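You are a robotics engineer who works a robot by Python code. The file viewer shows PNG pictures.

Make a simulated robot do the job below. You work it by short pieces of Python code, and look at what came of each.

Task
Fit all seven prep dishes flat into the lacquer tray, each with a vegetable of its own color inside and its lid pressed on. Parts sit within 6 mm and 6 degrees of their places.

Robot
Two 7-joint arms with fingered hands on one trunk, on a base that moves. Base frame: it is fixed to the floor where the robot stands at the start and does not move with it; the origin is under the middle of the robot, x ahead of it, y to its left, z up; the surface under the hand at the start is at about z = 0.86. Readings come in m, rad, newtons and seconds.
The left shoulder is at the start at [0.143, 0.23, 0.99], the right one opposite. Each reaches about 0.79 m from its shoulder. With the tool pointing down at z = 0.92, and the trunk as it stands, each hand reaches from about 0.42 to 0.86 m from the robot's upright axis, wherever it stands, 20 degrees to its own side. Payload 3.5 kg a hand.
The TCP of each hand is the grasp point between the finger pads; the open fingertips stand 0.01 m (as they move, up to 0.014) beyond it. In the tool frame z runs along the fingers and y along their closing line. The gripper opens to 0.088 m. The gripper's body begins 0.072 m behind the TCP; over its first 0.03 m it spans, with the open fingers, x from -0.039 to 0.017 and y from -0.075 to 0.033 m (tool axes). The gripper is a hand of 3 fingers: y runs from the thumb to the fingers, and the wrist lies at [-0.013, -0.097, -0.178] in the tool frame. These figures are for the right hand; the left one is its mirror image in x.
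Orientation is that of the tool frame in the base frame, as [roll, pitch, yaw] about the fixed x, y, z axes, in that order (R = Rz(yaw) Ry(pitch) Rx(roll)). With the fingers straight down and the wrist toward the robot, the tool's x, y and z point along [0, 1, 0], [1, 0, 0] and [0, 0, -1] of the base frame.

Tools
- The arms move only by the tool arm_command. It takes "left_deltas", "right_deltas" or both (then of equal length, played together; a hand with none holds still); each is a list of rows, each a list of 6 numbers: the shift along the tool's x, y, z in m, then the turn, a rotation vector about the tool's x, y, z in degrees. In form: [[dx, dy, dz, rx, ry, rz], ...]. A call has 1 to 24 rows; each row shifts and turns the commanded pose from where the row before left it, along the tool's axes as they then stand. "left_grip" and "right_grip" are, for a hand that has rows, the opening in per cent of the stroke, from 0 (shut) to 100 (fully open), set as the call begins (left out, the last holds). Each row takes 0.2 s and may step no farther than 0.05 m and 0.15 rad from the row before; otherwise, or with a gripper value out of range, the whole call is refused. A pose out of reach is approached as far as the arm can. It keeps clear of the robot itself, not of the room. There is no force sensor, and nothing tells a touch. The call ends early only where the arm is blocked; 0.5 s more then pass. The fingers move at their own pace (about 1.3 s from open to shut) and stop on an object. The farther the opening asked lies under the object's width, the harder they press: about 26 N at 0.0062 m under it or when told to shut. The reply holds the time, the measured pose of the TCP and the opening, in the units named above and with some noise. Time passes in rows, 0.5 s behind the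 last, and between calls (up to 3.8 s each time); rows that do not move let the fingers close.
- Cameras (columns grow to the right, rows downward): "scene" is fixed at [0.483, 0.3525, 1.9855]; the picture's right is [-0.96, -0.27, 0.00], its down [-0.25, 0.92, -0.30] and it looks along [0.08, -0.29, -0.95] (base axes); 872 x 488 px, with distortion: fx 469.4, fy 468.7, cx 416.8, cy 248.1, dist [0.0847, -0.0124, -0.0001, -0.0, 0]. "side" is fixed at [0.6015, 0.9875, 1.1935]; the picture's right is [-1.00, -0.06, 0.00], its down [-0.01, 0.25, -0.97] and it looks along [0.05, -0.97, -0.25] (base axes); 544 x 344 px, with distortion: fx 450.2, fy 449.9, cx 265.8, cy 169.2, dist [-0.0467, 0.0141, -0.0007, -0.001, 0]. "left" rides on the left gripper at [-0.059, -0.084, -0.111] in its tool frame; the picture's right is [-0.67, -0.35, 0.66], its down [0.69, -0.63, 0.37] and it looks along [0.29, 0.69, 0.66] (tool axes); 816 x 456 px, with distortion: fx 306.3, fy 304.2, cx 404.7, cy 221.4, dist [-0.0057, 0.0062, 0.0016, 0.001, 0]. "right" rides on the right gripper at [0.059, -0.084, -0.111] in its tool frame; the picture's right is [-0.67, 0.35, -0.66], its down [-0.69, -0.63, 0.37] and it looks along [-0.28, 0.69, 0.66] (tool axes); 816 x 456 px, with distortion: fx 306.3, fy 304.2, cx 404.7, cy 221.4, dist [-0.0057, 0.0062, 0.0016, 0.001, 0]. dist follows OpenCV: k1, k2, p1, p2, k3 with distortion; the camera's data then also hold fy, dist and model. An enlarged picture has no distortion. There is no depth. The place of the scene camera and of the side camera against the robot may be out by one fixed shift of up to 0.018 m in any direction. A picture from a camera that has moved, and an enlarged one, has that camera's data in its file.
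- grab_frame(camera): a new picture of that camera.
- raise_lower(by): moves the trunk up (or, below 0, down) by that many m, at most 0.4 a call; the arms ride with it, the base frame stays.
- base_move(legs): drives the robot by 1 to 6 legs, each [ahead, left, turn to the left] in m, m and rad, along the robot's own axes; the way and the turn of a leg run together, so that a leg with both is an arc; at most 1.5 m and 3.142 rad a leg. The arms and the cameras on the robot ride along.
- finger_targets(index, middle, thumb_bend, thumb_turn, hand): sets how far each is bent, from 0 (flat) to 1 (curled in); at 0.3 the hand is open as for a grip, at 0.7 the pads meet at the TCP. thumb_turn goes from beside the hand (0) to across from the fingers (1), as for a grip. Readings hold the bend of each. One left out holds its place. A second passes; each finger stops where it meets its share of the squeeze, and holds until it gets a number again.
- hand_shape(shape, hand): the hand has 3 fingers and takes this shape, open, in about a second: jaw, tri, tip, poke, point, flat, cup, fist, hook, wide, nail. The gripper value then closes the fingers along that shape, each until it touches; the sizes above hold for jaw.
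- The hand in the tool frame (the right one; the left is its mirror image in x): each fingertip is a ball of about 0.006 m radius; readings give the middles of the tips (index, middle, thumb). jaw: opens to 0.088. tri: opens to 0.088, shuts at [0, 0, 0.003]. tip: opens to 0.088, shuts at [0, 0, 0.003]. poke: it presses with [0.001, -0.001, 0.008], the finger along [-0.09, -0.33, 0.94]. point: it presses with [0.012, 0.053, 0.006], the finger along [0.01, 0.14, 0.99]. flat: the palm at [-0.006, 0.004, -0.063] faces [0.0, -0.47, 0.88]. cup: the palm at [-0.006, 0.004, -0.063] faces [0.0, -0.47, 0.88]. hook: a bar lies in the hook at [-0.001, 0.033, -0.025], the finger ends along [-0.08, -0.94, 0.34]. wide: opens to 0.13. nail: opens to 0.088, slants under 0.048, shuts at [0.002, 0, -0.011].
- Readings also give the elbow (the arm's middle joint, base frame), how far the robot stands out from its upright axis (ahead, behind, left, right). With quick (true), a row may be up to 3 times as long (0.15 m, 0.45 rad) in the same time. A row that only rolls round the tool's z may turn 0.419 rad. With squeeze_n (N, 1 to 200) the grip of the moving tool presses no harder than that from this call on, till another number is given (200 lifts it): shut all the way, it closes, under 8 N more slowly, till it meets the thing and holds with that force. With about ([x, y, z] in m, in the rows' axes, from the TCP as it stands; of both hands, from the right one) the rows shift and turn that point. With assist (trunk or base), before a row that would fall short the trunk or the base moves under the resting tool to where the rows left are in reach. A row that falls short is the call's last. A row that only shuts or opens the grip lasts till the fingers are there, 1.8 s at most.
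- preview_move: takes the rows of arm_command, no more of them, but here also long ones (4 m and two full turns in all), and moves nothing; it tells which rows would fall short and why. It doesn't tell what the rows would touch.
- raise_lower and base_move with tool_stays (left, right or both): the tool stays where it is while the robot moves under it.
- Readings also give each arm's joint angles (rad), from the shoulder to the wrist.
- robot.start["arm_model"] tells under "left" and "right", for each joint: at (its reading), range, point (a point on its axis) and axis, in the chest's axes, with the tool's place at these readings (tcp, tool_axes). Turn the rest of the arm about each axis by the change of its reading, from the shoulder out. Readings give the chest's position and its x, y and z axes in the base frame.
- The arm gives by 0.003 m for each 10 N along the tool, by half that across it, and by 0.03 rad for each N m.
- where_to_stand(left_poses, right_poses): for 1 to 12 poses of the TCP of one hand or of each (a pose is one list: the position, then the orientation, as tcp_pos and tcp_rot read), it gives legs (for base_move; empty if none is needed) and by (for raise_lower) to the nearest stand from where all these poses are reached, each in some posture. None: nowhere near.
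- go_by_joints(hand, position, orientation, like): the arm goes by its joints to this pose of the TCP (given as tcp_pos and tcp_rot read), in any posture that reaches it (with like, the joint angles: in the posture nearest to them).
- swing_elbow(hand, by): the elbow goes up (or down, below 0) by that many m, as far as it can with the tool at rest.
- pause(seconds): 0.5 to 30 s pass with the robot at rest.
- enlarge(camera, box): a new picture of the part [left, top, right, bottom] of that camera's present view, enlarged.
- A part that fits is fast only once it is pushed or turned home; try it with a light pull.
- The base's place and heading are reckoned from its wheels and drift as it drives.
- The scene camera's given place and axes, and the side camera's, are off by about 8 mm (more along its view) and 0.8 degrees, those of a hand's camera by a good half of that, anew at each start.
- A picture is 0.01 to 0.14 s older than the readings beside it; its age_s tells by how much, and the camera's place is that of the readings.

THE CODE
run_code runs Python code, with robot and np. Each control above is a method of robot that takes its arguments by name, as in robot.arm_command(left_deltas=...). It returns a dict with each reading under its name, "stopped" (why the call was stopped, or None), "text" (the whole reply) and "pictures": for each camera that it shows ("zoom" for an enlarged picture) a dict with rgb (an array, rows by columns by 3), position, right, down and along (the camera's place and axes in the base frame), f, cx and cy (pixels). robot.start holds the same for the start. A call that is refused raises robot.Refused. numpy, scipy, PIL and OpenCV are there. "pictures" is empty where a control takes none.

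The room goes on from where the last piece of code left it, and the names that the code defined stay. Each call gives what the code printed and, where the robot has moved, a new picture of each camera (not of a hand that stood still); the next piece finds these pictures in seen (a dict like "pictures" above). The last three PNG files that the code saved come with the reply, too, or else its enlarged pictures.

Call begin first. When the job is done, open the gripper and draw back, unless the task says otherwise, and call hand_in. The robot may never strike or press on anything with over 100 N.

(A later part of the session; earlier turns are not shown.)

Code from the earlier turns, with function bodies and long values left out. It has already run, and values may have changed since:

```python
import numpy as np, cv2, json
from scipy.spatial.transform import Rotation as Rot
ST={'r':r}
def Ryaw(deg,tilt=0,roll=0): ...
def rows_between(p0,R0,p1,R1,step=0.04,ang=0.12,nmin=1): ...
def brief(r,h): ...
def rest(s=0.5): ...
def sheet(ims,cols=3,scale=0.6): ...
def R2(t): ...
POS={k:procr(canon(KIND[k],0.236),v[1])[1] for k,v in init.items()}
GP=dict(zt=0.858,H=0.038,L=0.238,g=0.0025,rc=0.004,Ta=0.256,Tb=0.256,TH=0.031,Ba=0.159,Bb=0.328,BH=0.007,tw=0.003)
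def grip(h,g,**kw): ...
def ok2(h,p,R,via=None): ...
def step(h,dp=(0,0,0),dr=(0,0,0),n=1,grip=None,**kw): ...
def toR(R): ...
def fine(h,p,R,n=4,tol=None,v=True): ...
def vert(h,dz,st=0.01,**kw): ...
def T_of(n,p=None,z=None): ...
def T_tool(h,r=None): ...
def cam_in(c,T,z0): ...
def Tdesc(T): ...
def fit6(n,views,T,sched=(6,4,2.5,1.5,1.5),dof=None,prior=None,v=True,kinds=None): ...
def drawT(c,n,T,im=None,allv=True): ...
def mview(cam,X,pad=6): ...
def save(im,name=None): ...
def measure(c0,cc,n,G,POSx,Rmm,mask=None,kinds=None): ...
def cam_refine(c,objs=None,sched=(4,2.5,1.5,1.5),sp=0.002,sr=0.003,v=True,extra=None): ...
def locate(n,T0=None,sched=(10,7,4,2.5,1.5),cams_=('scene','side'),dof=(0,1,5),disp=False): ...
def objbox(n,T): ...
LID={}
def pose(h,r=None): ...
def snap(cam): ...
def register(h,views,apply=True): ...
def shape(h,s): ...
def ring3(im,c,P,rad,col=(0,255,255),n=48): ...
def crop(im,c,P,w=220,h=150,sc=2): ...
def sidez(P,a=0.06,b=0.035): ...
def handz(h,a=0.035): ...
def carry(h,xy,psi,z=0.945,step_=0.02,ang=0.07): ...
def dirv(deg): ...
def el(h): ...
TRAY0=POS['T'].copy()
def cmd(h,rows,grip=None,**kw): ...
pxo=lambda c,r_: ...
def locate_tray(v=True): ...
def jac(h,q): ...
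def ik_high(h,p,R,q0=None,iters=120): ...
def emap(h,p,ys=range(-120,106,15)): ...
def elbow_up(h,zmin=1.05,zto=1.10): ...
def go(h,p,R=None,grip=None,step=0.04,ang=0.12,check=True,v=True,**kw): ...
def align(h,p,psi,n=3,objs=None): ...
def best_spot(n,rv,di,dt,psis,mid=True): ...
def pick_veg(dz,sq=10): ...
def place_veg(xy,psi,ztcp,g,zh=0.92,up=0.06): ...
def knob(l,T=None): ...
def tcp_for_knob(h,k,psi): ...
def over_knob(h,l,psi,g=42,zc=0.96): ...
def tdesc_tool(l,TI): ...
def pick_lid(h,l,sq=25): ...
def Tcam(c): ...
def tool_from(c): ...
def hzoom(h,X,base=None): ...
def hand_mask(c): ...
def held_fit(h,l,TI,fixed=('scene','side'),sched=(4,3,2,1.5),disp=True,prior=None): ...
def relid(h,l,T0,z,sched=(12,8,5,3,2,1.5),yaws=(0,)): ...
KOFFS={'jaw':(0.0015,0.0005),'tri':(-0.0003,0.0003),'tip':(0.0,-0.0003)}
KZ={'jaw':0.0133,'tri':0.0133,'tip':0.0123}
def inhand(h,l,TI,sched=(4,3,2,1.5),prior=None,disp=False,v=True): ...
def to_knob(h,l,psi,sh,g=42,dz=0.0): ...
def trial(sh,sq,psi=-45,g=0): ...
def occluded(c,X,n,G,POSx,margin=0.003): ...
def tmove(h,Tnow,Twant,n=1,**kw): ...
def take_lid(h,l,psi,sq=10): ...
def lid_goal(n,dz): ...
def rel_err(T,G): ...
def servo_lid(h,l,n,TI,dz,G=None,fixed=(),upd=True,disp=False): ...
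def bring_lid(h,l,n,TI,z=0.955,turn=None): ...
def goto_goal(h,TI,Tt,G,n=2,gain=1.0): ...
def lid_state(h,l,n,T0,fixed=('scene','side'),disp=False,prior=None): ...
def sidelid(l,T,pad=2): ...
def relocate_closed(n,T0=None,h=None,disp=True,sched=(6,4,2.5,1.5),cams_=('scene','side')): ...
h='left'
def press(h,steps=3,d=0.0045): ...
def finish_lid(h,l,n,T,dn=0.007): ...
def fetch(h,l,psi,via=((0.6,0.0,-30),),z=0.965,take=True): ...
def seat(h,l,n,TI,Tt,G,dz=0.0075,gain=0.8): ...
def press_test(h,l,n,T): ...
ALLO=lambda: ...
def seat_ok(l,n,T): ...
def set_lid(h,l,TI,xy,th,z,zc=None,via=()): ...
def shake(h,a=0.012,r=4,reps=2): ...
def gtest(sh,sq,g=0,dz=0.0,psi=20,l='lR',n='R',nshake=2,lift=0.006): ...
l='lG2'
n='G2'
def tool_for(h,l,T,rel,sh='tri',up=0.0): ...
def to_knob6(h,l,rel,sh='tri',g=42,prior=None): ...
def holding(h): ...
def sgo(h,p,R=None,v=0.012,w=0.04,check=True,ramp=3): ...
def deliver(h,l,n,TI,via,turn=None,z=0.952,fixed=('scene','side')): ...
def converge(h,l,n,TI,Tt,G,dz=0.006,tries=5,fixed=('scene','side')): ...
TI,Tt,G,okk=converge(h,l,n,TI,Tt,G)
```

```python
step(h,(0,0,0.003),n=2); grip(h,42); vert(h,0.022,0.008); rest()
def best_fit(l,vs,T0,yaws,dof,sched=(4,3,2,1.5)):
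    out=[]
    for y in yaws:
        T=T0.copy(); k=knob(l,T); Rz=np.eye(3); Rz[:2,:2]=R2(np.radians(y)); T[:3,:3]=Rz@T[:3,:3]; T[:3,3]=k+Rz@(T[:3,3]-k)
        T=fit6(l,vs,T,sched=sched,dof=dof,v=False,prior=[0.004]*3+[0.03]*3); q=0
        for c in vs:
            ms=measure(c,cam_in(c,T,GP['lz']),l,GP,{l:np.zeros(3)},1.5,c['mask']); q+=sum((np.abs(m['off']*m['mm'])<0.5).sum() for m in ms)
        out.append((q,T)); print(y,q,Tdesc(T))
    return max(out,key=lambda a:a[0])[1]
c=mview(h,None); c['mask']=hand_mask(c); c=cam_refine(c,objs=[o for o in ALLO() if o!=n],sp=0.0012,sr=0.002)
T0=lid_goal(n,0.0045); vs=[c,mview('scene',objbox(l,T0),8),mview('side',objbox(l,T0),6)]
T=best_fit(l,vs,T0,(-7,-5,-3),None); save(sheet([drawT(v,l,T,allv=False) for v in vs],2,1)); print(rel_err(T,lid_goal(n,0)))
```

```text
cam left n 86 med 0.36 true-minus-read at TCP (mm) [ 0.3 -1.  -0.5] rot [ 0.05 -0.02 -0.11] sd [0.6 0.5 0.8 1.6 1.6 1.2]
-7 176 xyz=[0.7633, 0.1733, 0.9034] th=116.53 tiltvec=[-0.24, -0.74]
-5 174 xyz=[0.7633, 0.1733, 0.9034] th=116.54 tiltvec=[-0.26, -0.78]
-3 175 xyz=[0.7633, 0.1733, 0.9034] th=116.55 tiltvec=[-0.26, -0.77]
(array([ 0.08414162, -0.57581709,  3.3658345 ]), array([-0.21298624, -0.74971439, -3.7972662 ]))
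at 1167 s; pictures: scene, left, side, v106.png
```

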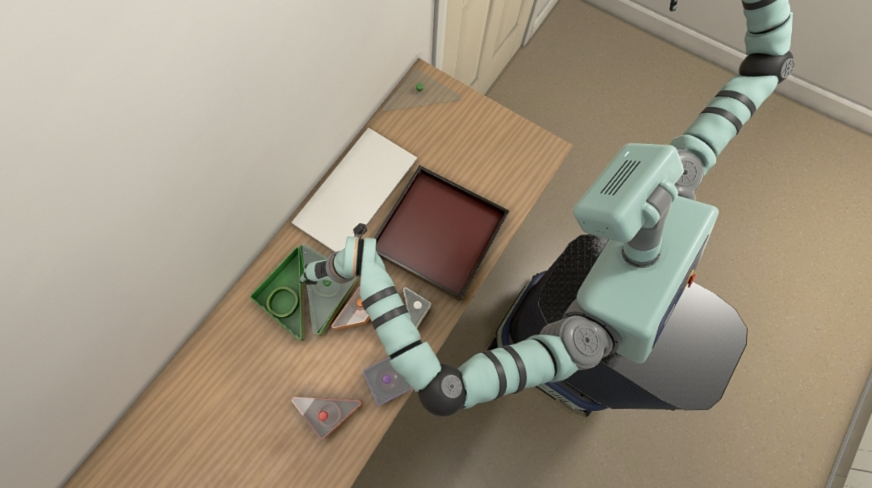

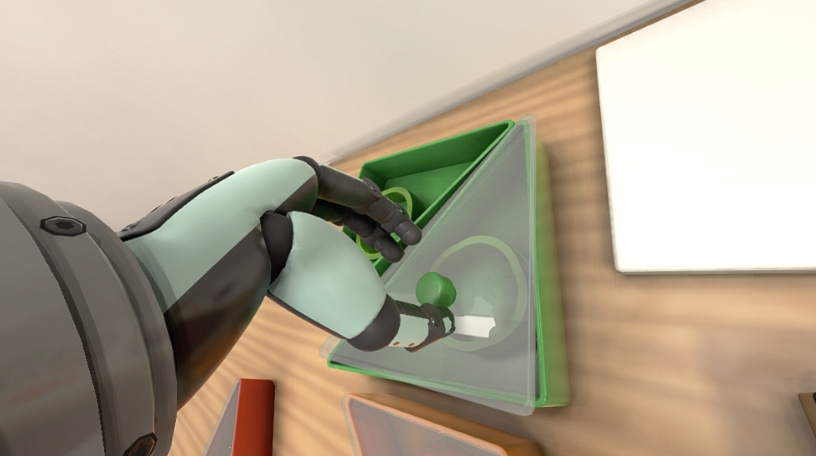

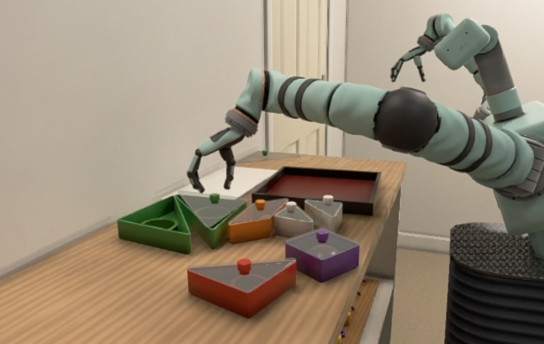

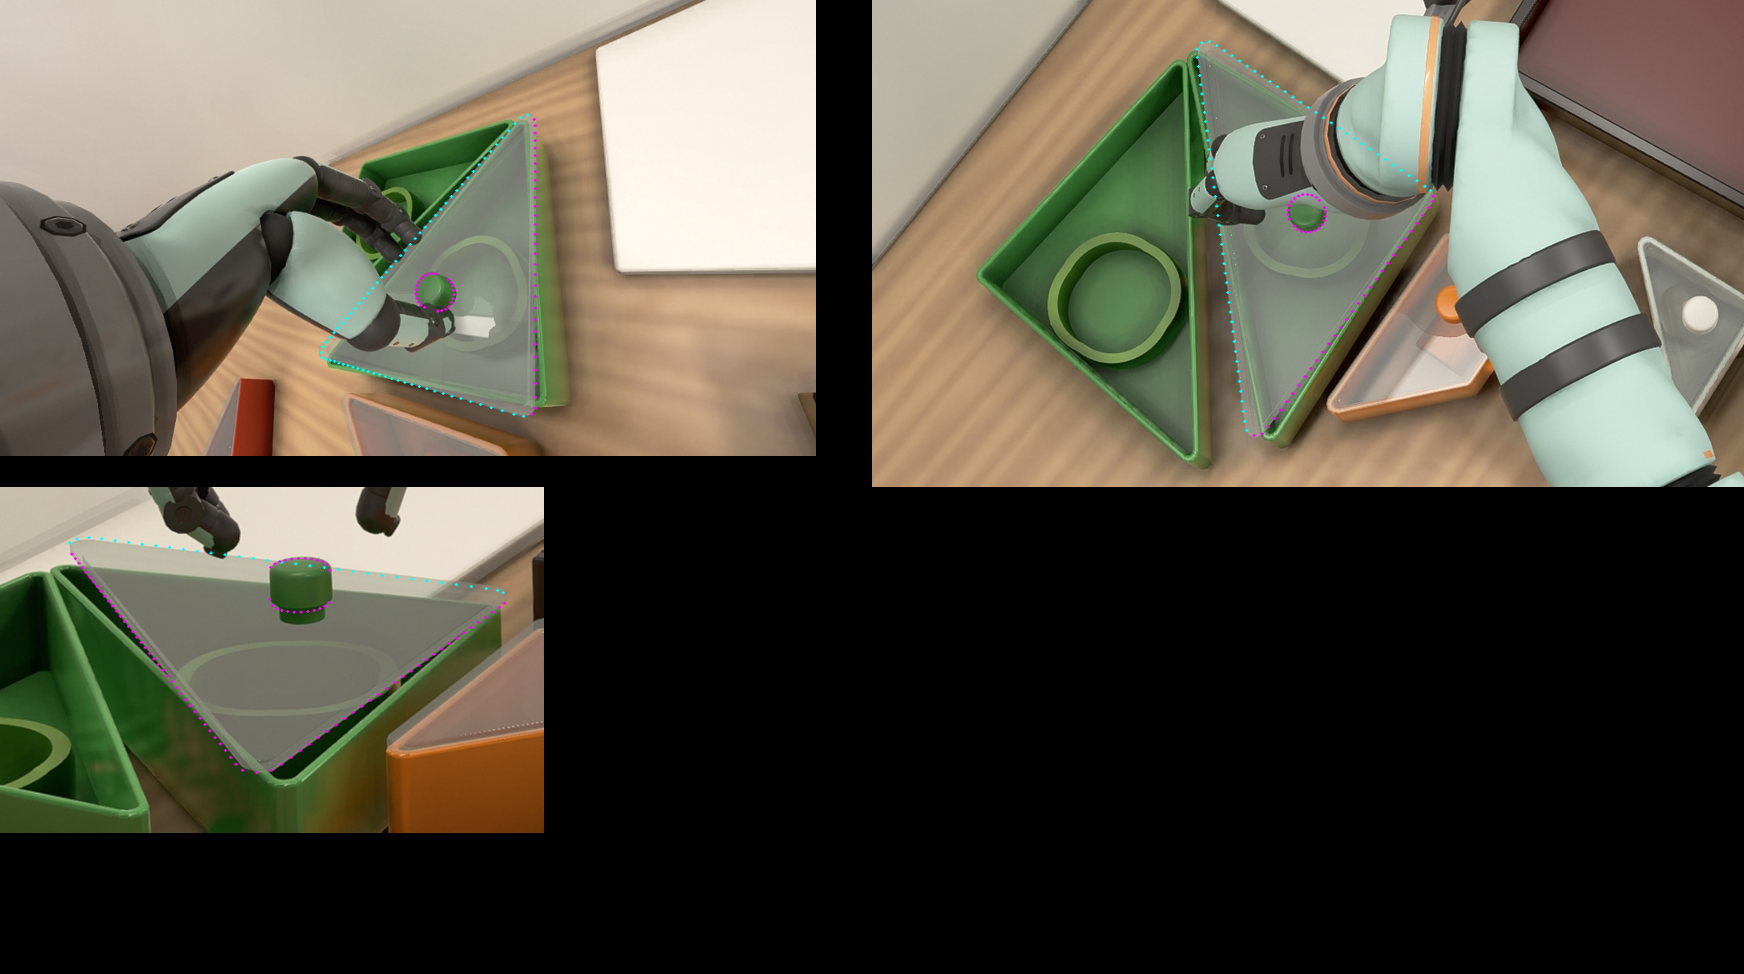

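```python
LID[l]=T; KOFFS['tip']=(-0.0002,-0.0018); KZ['tip']=0.0115
vert(h,0.014); shape(h,'tip')
TI=to_knob(h,l,26,'tip'); grip(h,0,squeeze_n=10); rest(); TI=inhand(h,l,TI,sched=(4,3,2,1.5))
vert(h,0.004,0.002); rest(); TI=inhand(h,l,TI,sched=(4,3,2,1.5))
TI,Tt,G=servo_lid(h,l,n,TI,0.006,fixed=('scene','side'))
TI,Tt,G,okk=converge(h,l,n,TI,Tt,G)
if okk: T=seat(h,l,n,TI,Tt,G,dz=0.0065)
```

```text
last correction [-0.3 -1.2  0.9]
    knob base in tool [-0.6, -1.9, 12.5] normal tilt(deg) [-0.82, 0.71] yaw 90.41 [[-0.0004, 0.0243, 0.0028], [0.0068, -0.0041, -0.0386], [0.0001, -0.0253, 0.0022]] 0.037
    knob base in tool [0.2, -1.4, 12.6] normal tilt(deg) [-0.08, 1.39] yaw 89.31 [[-0.0012, 0.0128, 0.0032], [0.0076, -0.0034, -0.0453], [0.0001, -0.0133, 0.0023]] 0.0164
    knob base in tool [-0.1, -1.6, 12.7] normal tilt(deg) [-1.37, -0.05] yaw 88.18 [[-0.0012, 0.0128, 0.0032], [0.0072, -0.0016, -0.0493], [0.0001, -0.0133, 0.0023]] 0.0159
cam left n 155 med 0.53 true-minus-read at TCP (mm) [-2.1  2.3 -0.2] rot [ 0.08  0.   -0.1 ] sd [0.3 0.4 0.2 1.5 1.3 1.3]
  dish seen vs known [-0.   -0.26  0.  ] [ 0.    0.   -0.01]
fit lG2 xyz=[0.7637, 0.1736, 0.9071] th=114.11 tiltvec=[-1.41, -0.5] n [83, 61, 78] med 0.86 sd [0.11 0.14 0.13] [0.16 0.17 0.08]
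    knob base in tool [0.0, -1.0, 13.6] normal tilt(deg) [-1.81, -0.24] yaw 88.27
  lid minus goal [ 0.46 -0.07  1.06] [-1.39 -0.57 -6.21]
    knob base in tool [-0.2, -1.7, 12.4] normal tilt(deg) [-1.35, -0.18] yaw 91.54 [[-0.0002, 0.0125, 0.0031], [0.0072, -0.0016, -0.0493], [-0.0007, -0.013, 0.0013]] 0.0156
cam left n 129 med 0.52 true-minus-read at TCP (mm) [-1.1  0.1 -0.5] rot [ 0.04 -0.04 -0.08] sd [0.3 0.4 0.2 1.6 1.4 1.5]
  dish seen vs known [ 0.08 -0.31  0.  ] [0.   0.   0.01]
fit lG2 xyz=[0.7624, 0.1731, 0.9055] th=123.85 tiltvec=[-0.44, 0.21] n [82, 75, 79] med 0.54 sd [0.1  0.13 0.12] [0.15 0.16 0.08]
    knob base in tool [0.1, -1.2, 13.6] normal tilt(deg) [-1.88, -0.57] yaw 91.87
  lid minus goal [-0.84 -0.45 -0.55] [-0.43  0.22  3.51]
    knob base in tool [-0.0, -1.7, 12.7] normal tilt(deg) [-1.56, -0.15] yaw 91.63 [[-0.0002, 0.0125, 0.0031], [0.0072, -0.0016, -0.0493], [-0.0007, -0.013, 0.0013]] 0.0156
cam left n 144 med 0.60 true-minus-read at TCP (mm) [-0.2  0.8 -0.4] rot [ 0.04 -0.05 -0.16] sd [0.3 0.4 0.2 1.5 1.4 1.5]
  dish seen vs known [ 0.2  -0.45  0.  ] [0.   0.   0.16]
fit lG2 xyz=[0.7626, 0.1737, 0.9066] th=120.62 tiltvec=[-0.18, -0.18] n [81, 75, 83] med 0.75 sd [0.12 0.14 0.13] [0.15 0.16 0.08]
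    knob base in tool [-0.1, -0.8, 13.6] normal tilt(deg) [-1.79, -0.6] yaw 91.87
  lid minus goal [-0.78  0.23  0.6 ] [-0.18 -0.18  0.13]
  lid vs seated [ 0.38 -0.48 -0.81] [-0.17 -0.33 -0.11] corner gaps [-0.1 -1.3 -1.1] tool z 0.9129 [[-0.0002, 0.0125, 0.0031], [0.0072, -0.0016, -0.0493], [0.0002, -0.0131, 0.0016]]
at 1185 s; pictures: scene, left, side, v107.png
```

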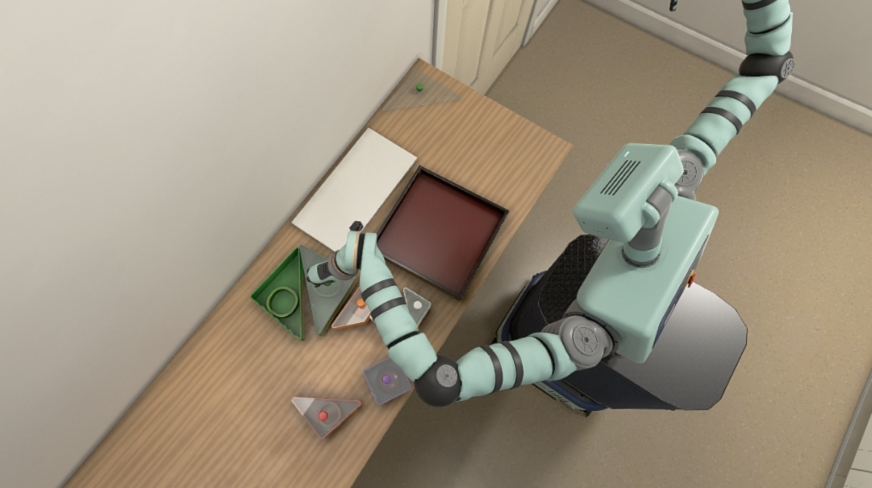

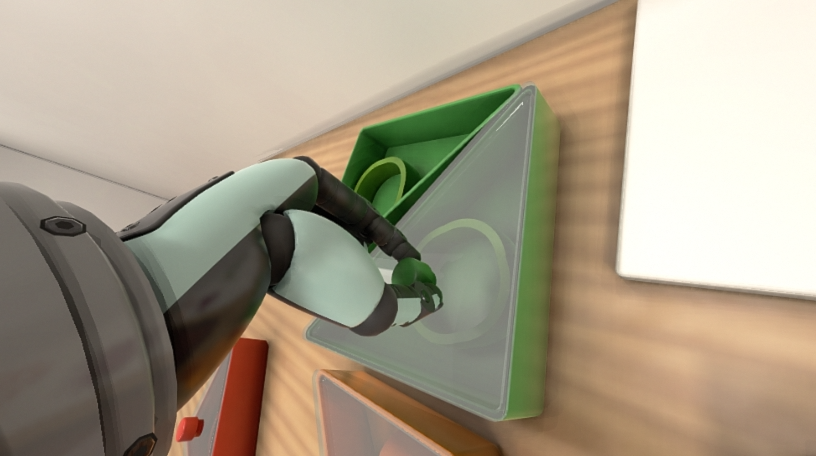

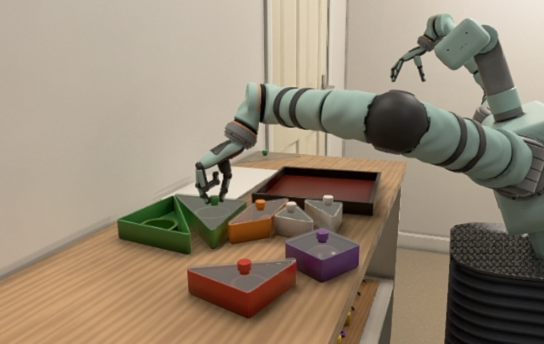

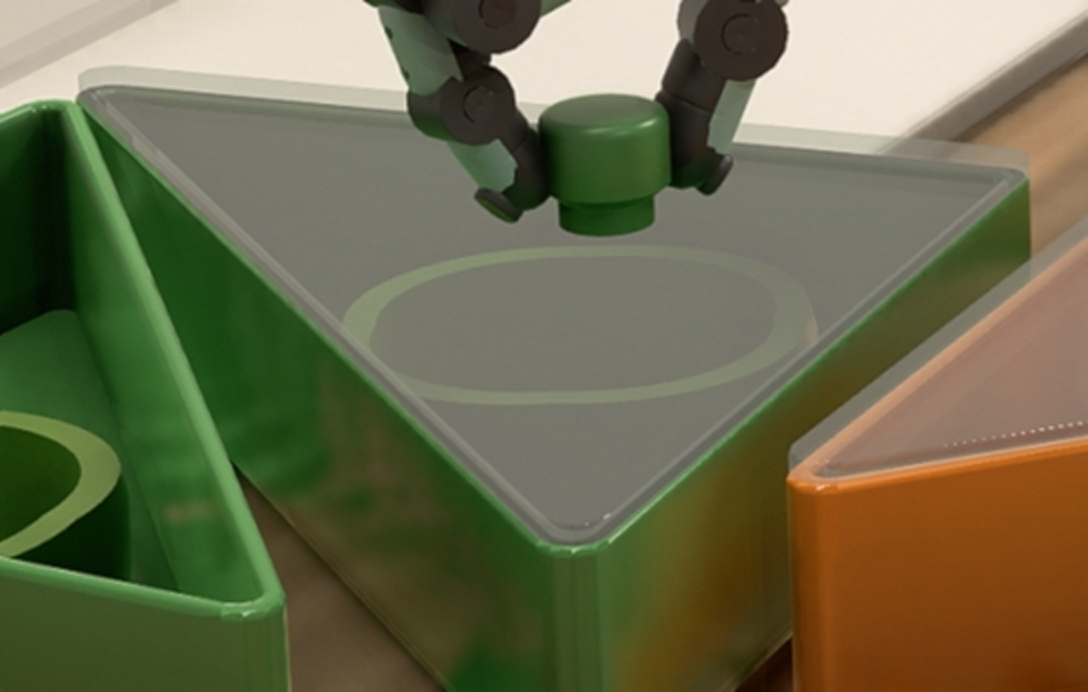

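```python
T2=press_test(h,l,n,T); TI=inhand(h,l,np.linalg.inv(T_tool(h))@T2,sched=(4,3,2,1.5))
```

```text
press 0 z moved 0.3 of 4.5 None [[-0.0002, 0.0125, 0.0031], [0.0072, -0.0016, -0.0493], [0.0001, -0.0121, 0.0022]] 0.0162
  press 1 z moved 2.1 of 9.0 None [[-0.0002, 0.0125, 0.0031], [0.0072, -0.0016, -0.0493], [0.0001, -0.0121, 0.0022]] 0.0164
  press 2 z moved 2.2 of 13.5 None [[0.0007, 0.0132, 0.0027], [0.0072, -0.0016, -0.0493], [-0.0005, -0.0111, 0.0003]] 0.0177
  held: z moved 2.3
  back: 0.5
  lid vs seated [ 1.27  0.54 -0.3 ] [-0.29 -0.27 -0.78] corner gaps [ 0.5 -1.  -0.4] tool z 0.9133 [[0.0001, 0.0129, 0.0031], [0.0072, -0.0016, -0.0493], [-0.0003, -0.0129, 0.0024]]
  lid vs seated [ 1.08 -0.51  4.15] [-2.3   1.14 -1.35] corner gaps [ 5.6 -0.   6.9] tool z 0.9183 [[0.0001, 0.0129, 0.0031], [0.0072, -0.0016, -0.0493], [-0.0003, -0.0129, 0.0024]]
    knob base in tool [0.9, -1.6, 12.9] normal tilt(deg) [-3.26, -2.04] yaw 89.75 [[0.0001, 0.0129, 0.0031], [0.0072, -0.0016, -0.0493], [-0.0003, -0.0129, 0.0024]] 0.0163
at 1192 s; pictures: scene, left, side, v108.png
```

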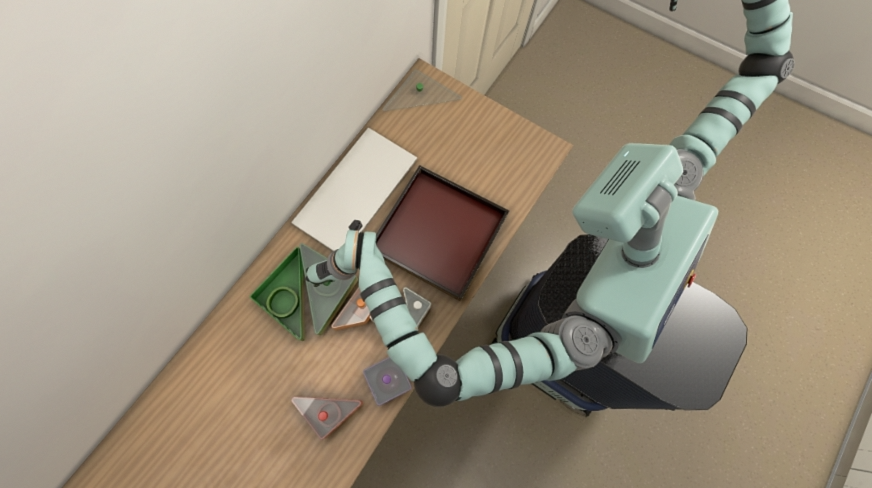

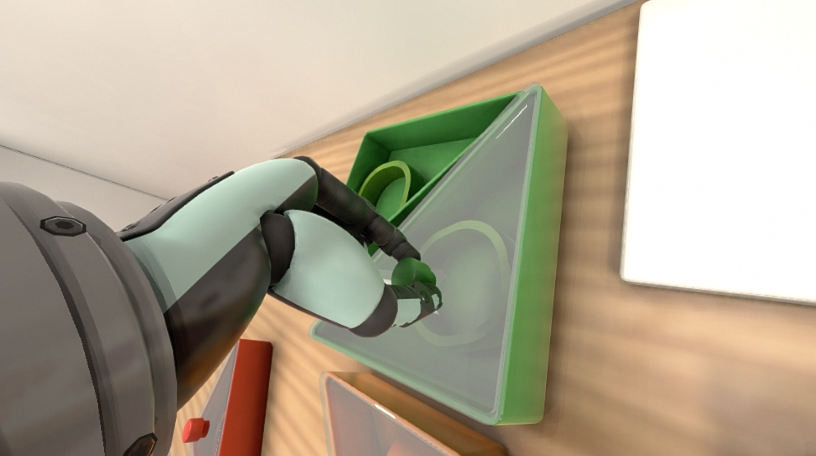

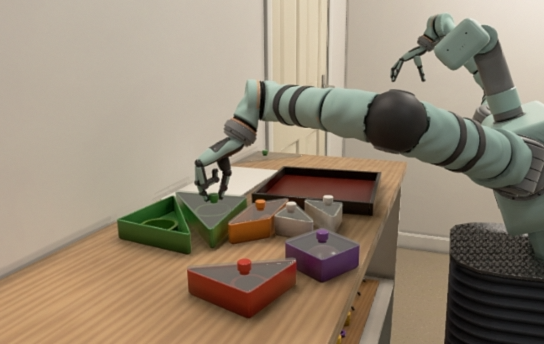

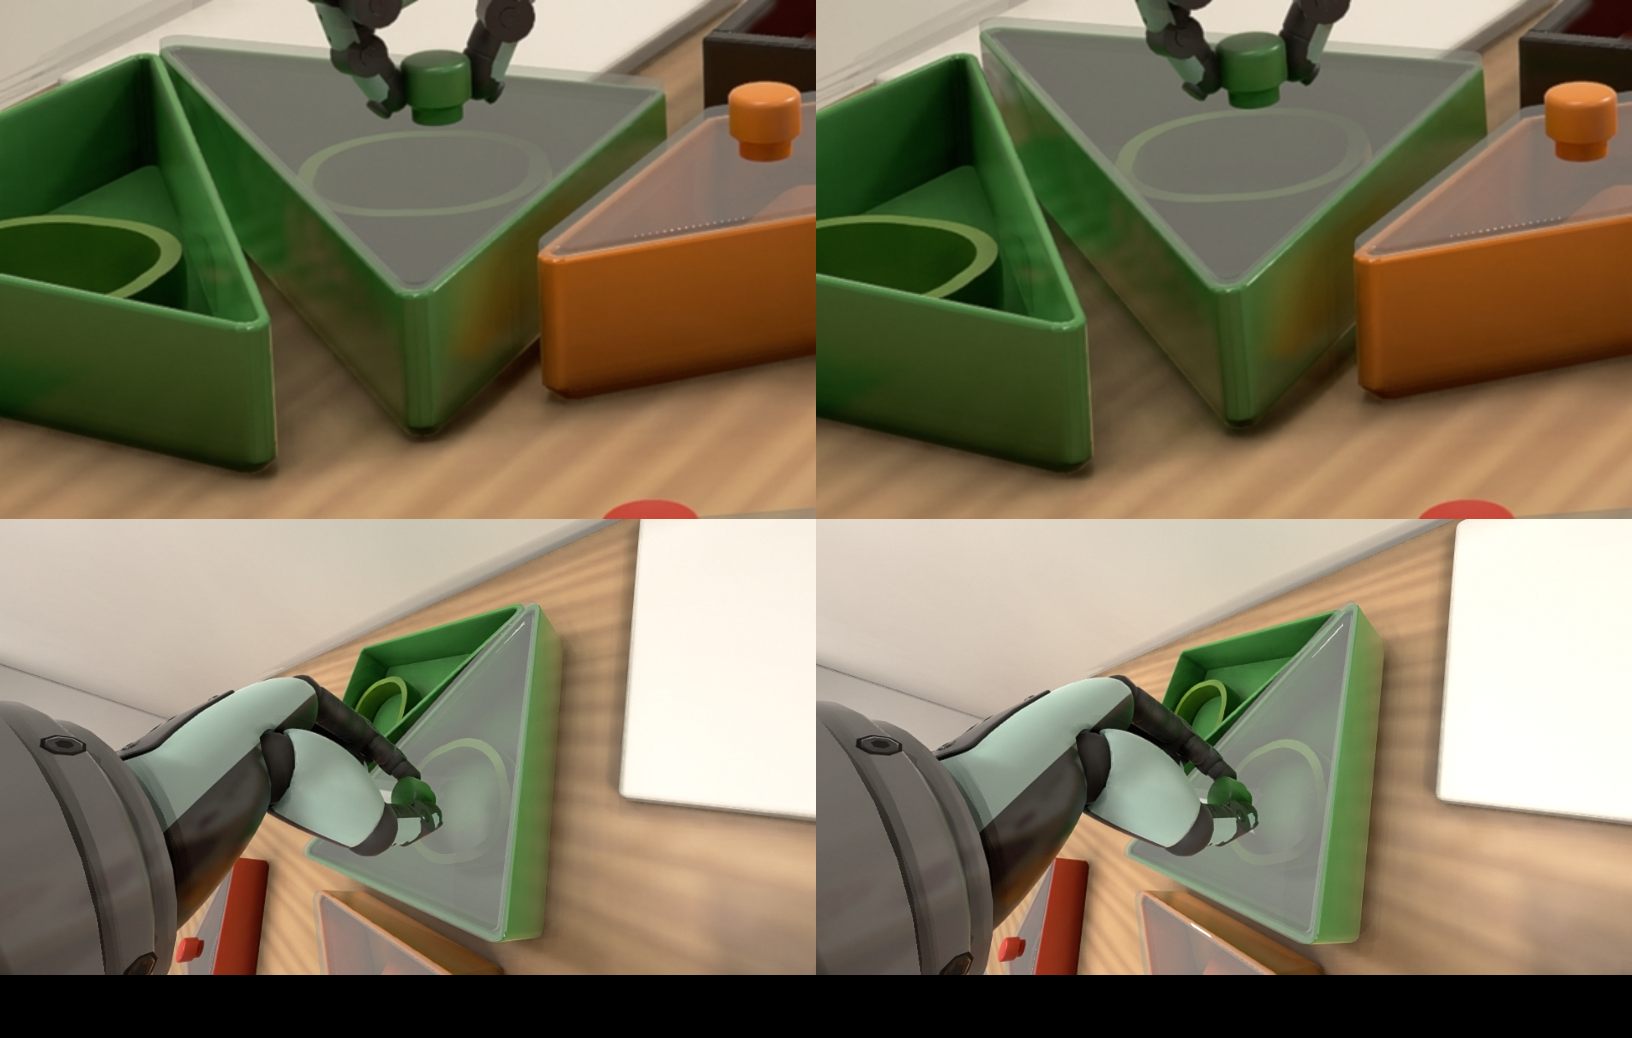

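```python
step(h,(-0.003,-0.003,0),n=2); T2[:2,3]+=[-0.003,-0.003]
T=finish_lid(h,l,n,T2); locate('G1',sched=(4,2.5,1.5)); print(POS['G1'],POS['G2'])
print(TRAY0, np.degrees(TRAY0[2]))
for nm,p in (('nearright',(0.42,-0.15)),):
    print(emap('left',[*p,0.88],range(-135,61,15))); print(emap('right',[*p,0.88],range(-60,136,15)))
k=knob('lG1'); print(emap('right',[k[0],k[1],0.878],range(-90,61,15))); print(emap('right',[0.5,-0.3,0.878],range(-90,91,15)))
```

```text
fit lG2 xyz=[0.7616, 0.171, 0.9] th=118.74 tiltvec=[0.0, 0.0] n [102, 72, 92] med 0.79 sd [0.09 0.13 0.  ] [0.   0.   0.08]
fit G1 xyz=[0.8468, 0.218, 0.8972] th=-68.57 tiltvec=[0.0, 0.0] n [104, 95] med 0.32 sd [0.08 0.12 0.  ] [0.   0.   0.06]
[ 0.84682386  0.21795028 -1.19675059] [0.76160235 0.17103308 2.07239098]
[ 0.54190504 -0.01226448 -0.32508505] -18.626001340470893
-135:1.11 -120:1.12 -105:1.12 -90:1.12 -75:1.13 -60:1.13 -45:1.14 -30:1.15 -15:1.16 0:1.17 15:1.21
-60:1.23 -30:1.12 -15:1.12 0:1.12 15:1.12 30:1.12 45:1.12 60:1.12 75:1.12 90:1.12 105:1.09 120:1.02
-60:1.05 -45:1.09 -30:1.10 -15:1.10 0:1.08 15:1.05
-90:1.19 -75:1.15 -60:1.12 -45:1.12 -30:1.12 -15:1.12 0:1.12 15:1.12 30:1.12 45:1.12 60:1.12 75:1.08 90:1.03
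at 1197 s; pictures: scene, left, side, v109.png
```

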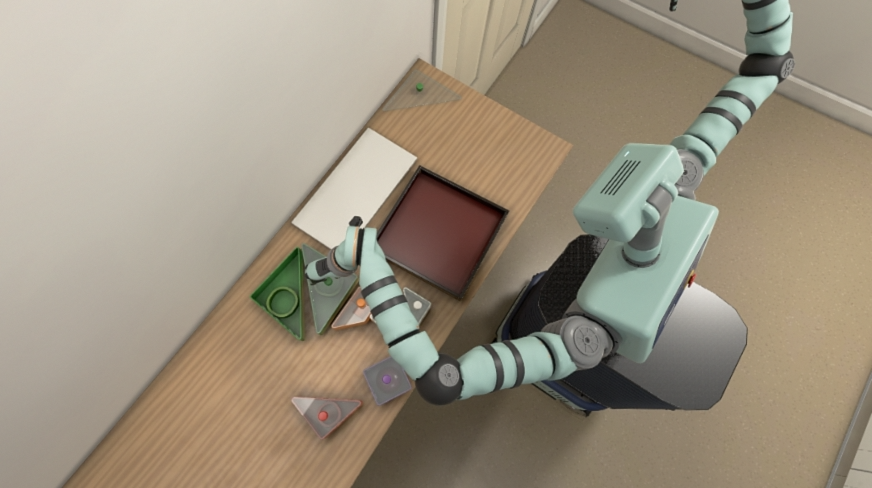

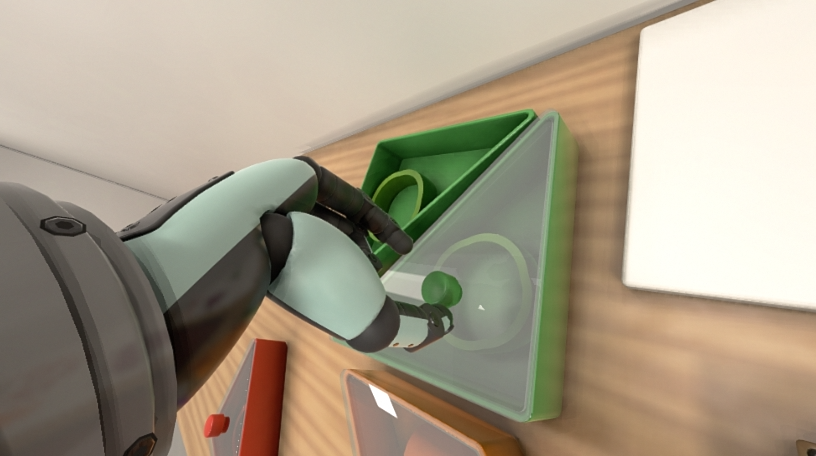

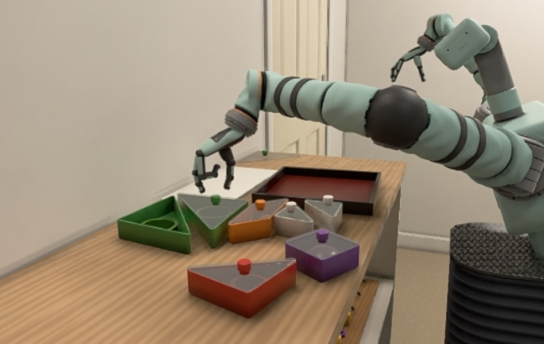

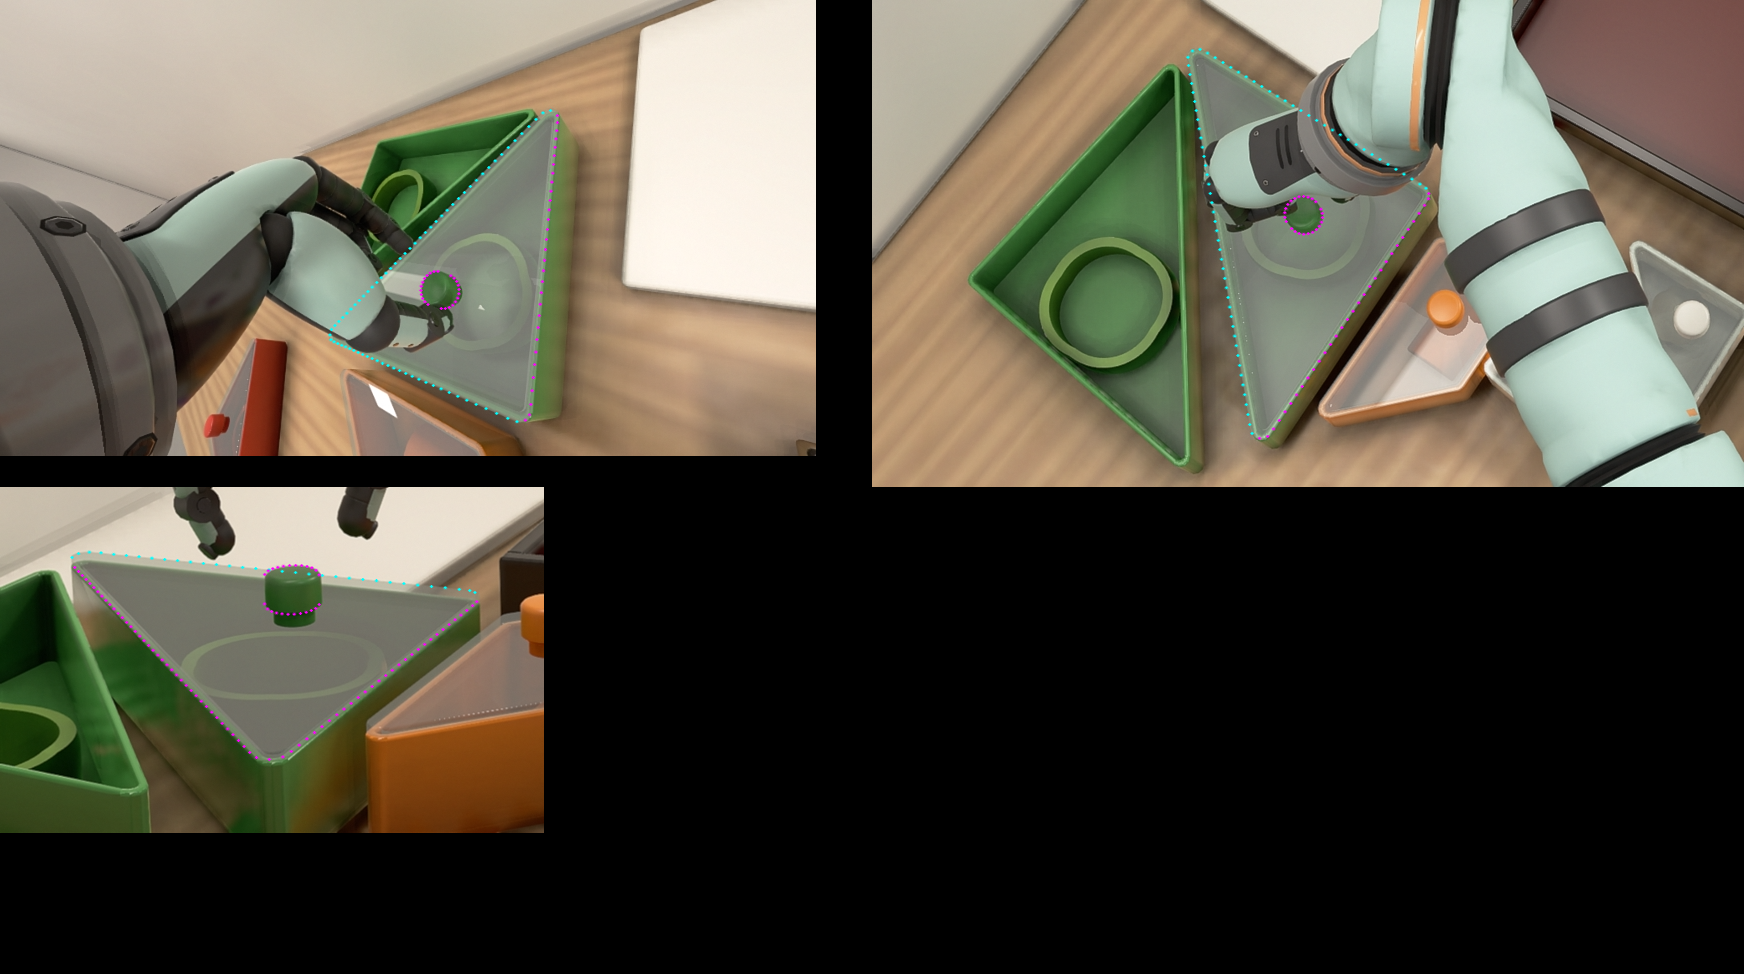

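```python
l='lR'; n='R'; k=knob(l); vert(h,0.03,0.012)
go(h,[*tcp_for_knob(h,k,30),0.96],30,step=0.03,ang=0.08)
def gtest(sh,sq,g=0,dz=0.0,psi=20,l='lR',n='R',nshake=3,lift=0.009,a=0.008,r=3):
    print('---',sh,sq,g,dz,psi)
    if ST['r'][h+'_shape']!=sh: vert(h,0.014); shape(h,sh)
    TI0=to_knob(h,l,psi,sh,dz=dz); grip(h,g,squeeze_n=sq); rest(); TI=inhand(h,l,TI0,sched=(5,3,2,1.5))
    vert(h,lift,0.003); rest(); TI=inhand(h,l,TI,sched=(5,3,2,1.5))
    for i in range(nshake):
        if np.degrees(Rot.from_matrix(TI[:3,:3]@TI0[:3,:3].T).magnitude())>10 or ST['r'][h+'_gripper_width']<0.005: break
        shake(h,a,r); rest(2); TI=inhand(h,l,TI,sched=(4,3,2,1.5))
    im=sidez(T_tool(h)[:3,3],0.04,0.025)
    vert(h,-lift-0.0005,0.003); T=T_tool(h)@TI; grip(h,42); rest(); vert(h,0.022-dz,0.008); relocate_closed(n,T,h,disp=False,sched=(10,6,4,2.5,1.5)); return im
KZ['jaw']=0.0115; KOFFS['jaw']=(0.0015,-0.0005)
ims=[gtest('tri',200,g=13,psi=30),gtest('jaw',200,g=13,psi=30)]
save(sheet(ims,2,1.5))
```

```text
t=1200.9 left p=[0.6714, 0.4455, 0.9618] yaw=30.01 zt=[-0.004, -0.0, -1.0] w=0.0366 stop=None err [2.4, -1.0, 1.8] [-0.0, 0.24, 0.01] elbow z 1.0637
--- tri 200 13 0.0 30
last correction [ 0.2  0.8 -0.1]
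    knob base in tool [0.9, 0.0, 12.5] normal tilt(deg) [-0.1, 0.13] yaw -17.94 [[-0.0074, 0.0242, 0.0031], [0.0081, 0.0244, 0.0031], [-0.0002, -0.0252, 0.0021]] 0.0371
    knob base in tool [1.1, -1.7, 12.6] normal tilt(deg) [-0.02, 0.39] yaw -15.12 [[-0.0079, 0.0087, 0.0027], [0.0065, 0.0128, 0.0035], [-0.0008, -0.0131, 0.0021]] 0.014
    knob base in tool [1.5, -2.2, 12.7] normal tilt(deg) [0.74, -0.45] yaw -16.32 [[-0.0078, 0.0092, 0.0033], [0.0083, 0.012, 0.004], [0.0003, -0.0144, 0.0022]] 0.0131
    knob base in tool [1.8, -2.3, 12.6] normal tilt(deg) [2.32, -0.63] yaw -16.14 [[-0.0078, 0.0092, 0.0033], [0.0076, 0.0125, 0.0031], [0.0004, -0.0129, 0.002]] 0.0133
    knob base in tool [2.3, -2.6, 13.1] normal tilt(deg) [4.84, -2.87] yaw -14.61 [[-0.0082, 0.0078, 0.0024], [0.007, 0.0116, 0.0024], [-0.0002, -0.0135, 0.0022]] 0.0131
    knob base in tool [2.4, -2.7, 13.3] normal tilt(deg) [5.68, -2.96] yaw -13.76 [[-0.0071, 0.0078, 0.0031], [0.0085, 0.0115, 0.0031], [-0.0007, -0.0148, 0.0036]] 0.0109
fit lR xyz=[0.6673, 0.4388, 0.9] th=14.84 tiltvec=[0.0, 0.0] n [80, 17, 87] med 0.67 sd [0.13 0.11 0.  ] [0.   0.   0.14]
--- jaw 200 13 0.0 30
last correction [-0.2 -0.4 -0.2]
    knob base in tool [2.4, -0.4, 11.5] normal tilt(deg) [-0.04, 0.04] yaw -15.26 [[-0.0052, 0.0234, 0.0027], [0.0088, 0.024, 0.0028], [-0.0004, -0.0263, 0.003]] 0.0375
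    knob base in tool [4.2, 0.1, 11.0] normal tilt(deg) [-0.28, -0.03] yaw -12.67 [[-0.0048, 0.011, 0.0022], [0.01, 0.0146, 0.0028], [0.0, -0.0099, 0.0007]] 0.015
    knob base in tool [4.2, -0.4, 11.1] normal tilt(deg) [0.47, -1.25] yaw -14.93 [[-0.0047, 0.0089, 0.0021], [0.009, 0.0141, 0.0028], [-0.0001, -0.0101, 0.0024]] 0.0135
    knob base in tool [4.7, -2.1, 11.8] normal tilt(deg) [3.9, -4.49] yaw -13.77 [[-0.0046, 0.0087, 0.0024], [0.0099, 0.0139, 0.0031], [-0.0011, -0.0115, 0.0021]] 0.0116
    knob base in tool [4.3, -2.4, 12.2] normal tilt(deg) [4.58, -4.71] yaw -14.71 [[-0.0047, 0.0116, 0.0027], [0.0088, 0.0132, 0.0047], [-0.0002, -0.0135, 0.0026]] 0.0105
    knob base in tool [3.6, -3.0, 15.3] normal tilt(deg) [-0.75, -6.84] yaw -13.75 [[-0.0047, 0.0116, 0.0027], [0.0088, 0.0132, 0.0047], [-0.0002, -0.0135, 0.0026]] 0.0104
fit lR xyz=[0.6615, 0.4422, 0.9] th=14.17 tiltvec=[0.0, 0.0] n [74, 19, 90] med 0.61 sd [0.14 0.11 0.  ] [0.   0.   0.14]
at 1276 s; pictures: scene, left, side, v110.png
```

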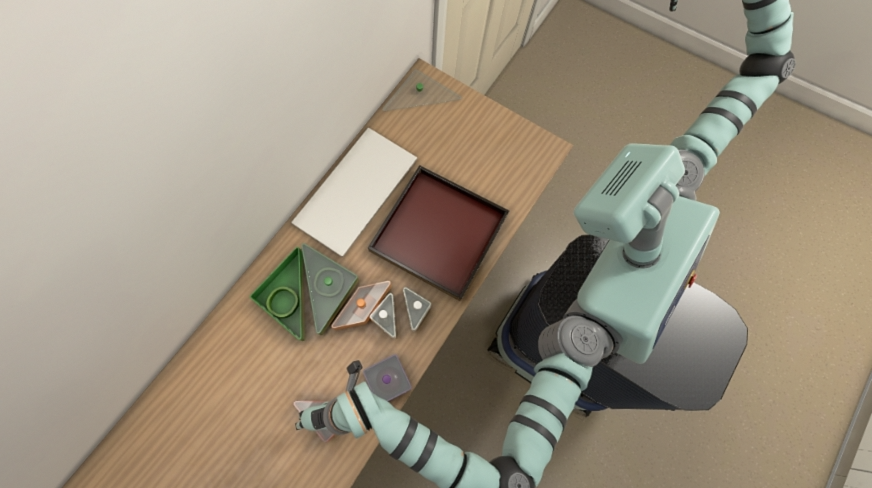

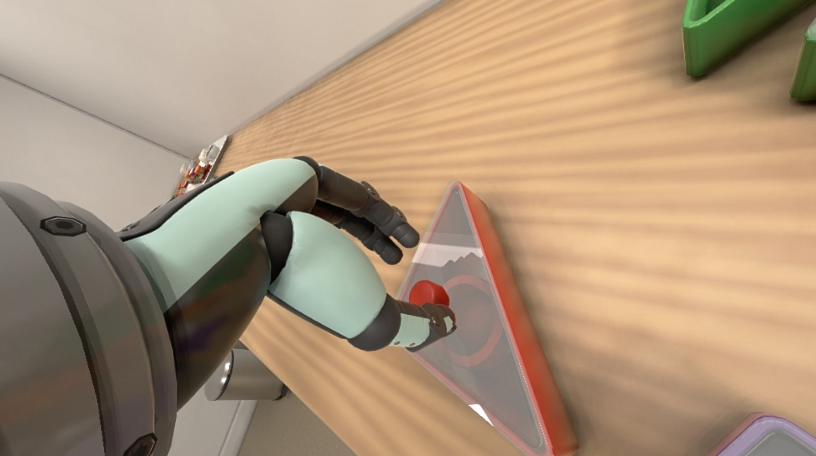

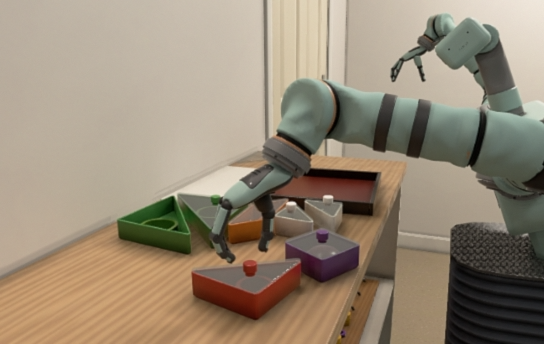

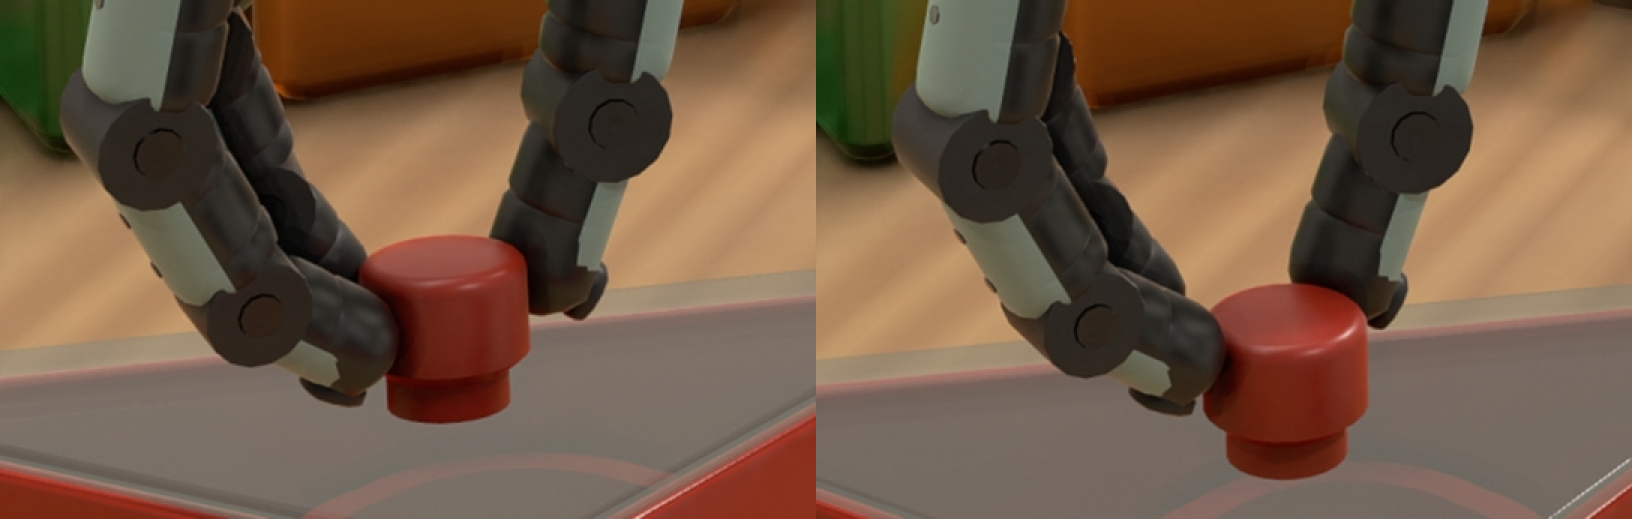

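```python
vert('left',0.05,0.012); go('left',[0.60,0.44,1.02],30,step=0.03,ang=0.08)
h='right'
print(ok2(h,[0.5,-0.3,0.99],Ryaw(0)))
go(h,[0.42,-0.42,1.06],-5,step=0.03,ang=0.08); print(el(h))
register(h,[([0.52,-0.24,0.99],10),([0.58,-0.16,0.99],25),([0.60,-0.27,0.98],0)]); print(el(h))
```

```text
t=1278.9 left p=[0.5979, 0.4416, 1.0202] yaw=29.89 zt=[-0.0, 0.003, -1.0] w=0.0373 stop=None err [-2.1, 1.6, 0.2] [0.19, 0.01, -0.11] elbow z 1.0553
every row is in reach
t=1282.0 right p=[0.4198, -0.4194, 1.0594] yaw=-4.92 zt=[-0.0, 0.001, -1.0] w=0.0876 stop=None err [-0.2, 0.6, -0.6] [0.06, 0.02, 0.08] elbow z 1.0976
elbow=[0.0966, -0.5411, 1.0976] q=[2.18, 1.613, -1.072, 1.871, 2.302, -1.817, 1.173]
cam right n 122 med 0.21 true-minus-read at TCP (mm) [-3.3  1.6  3.2] rot [-0.25  0.25 -0.39] sd [1.9 0.8 2.4 3.7 5.1 1.5]
cam right n 246 med 0.24 true-minus-read at TCP (mm) [-0.1 -0.   0.4] rot [-0.01 -0.14 -0.05] sd [0.3 0.6 0.5 1.6 1.1 1.3]
cam right n 93 med 0.10 true-minus-read at TCP (mm) [0.1 1.3 1.3] rot [-0.06  0.    0.1 ] sd [1.9 0.9 1.4 5.6 5.2 1.8]
yaw -0.11 shift [-1.1  0.9  1.6] resid [[-2.2, 0.5, 1.6], [0.9, -0.9, -1.2], [1.3, 0.4, -0.3]]
elbow=[0.2799, -0.4501, 1.0816] q=[2.131, 0.935, -1.194, 1.485, 1.895, -1.604, 1.222]
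at 1288 s; pictures: scene, right, left, side
```

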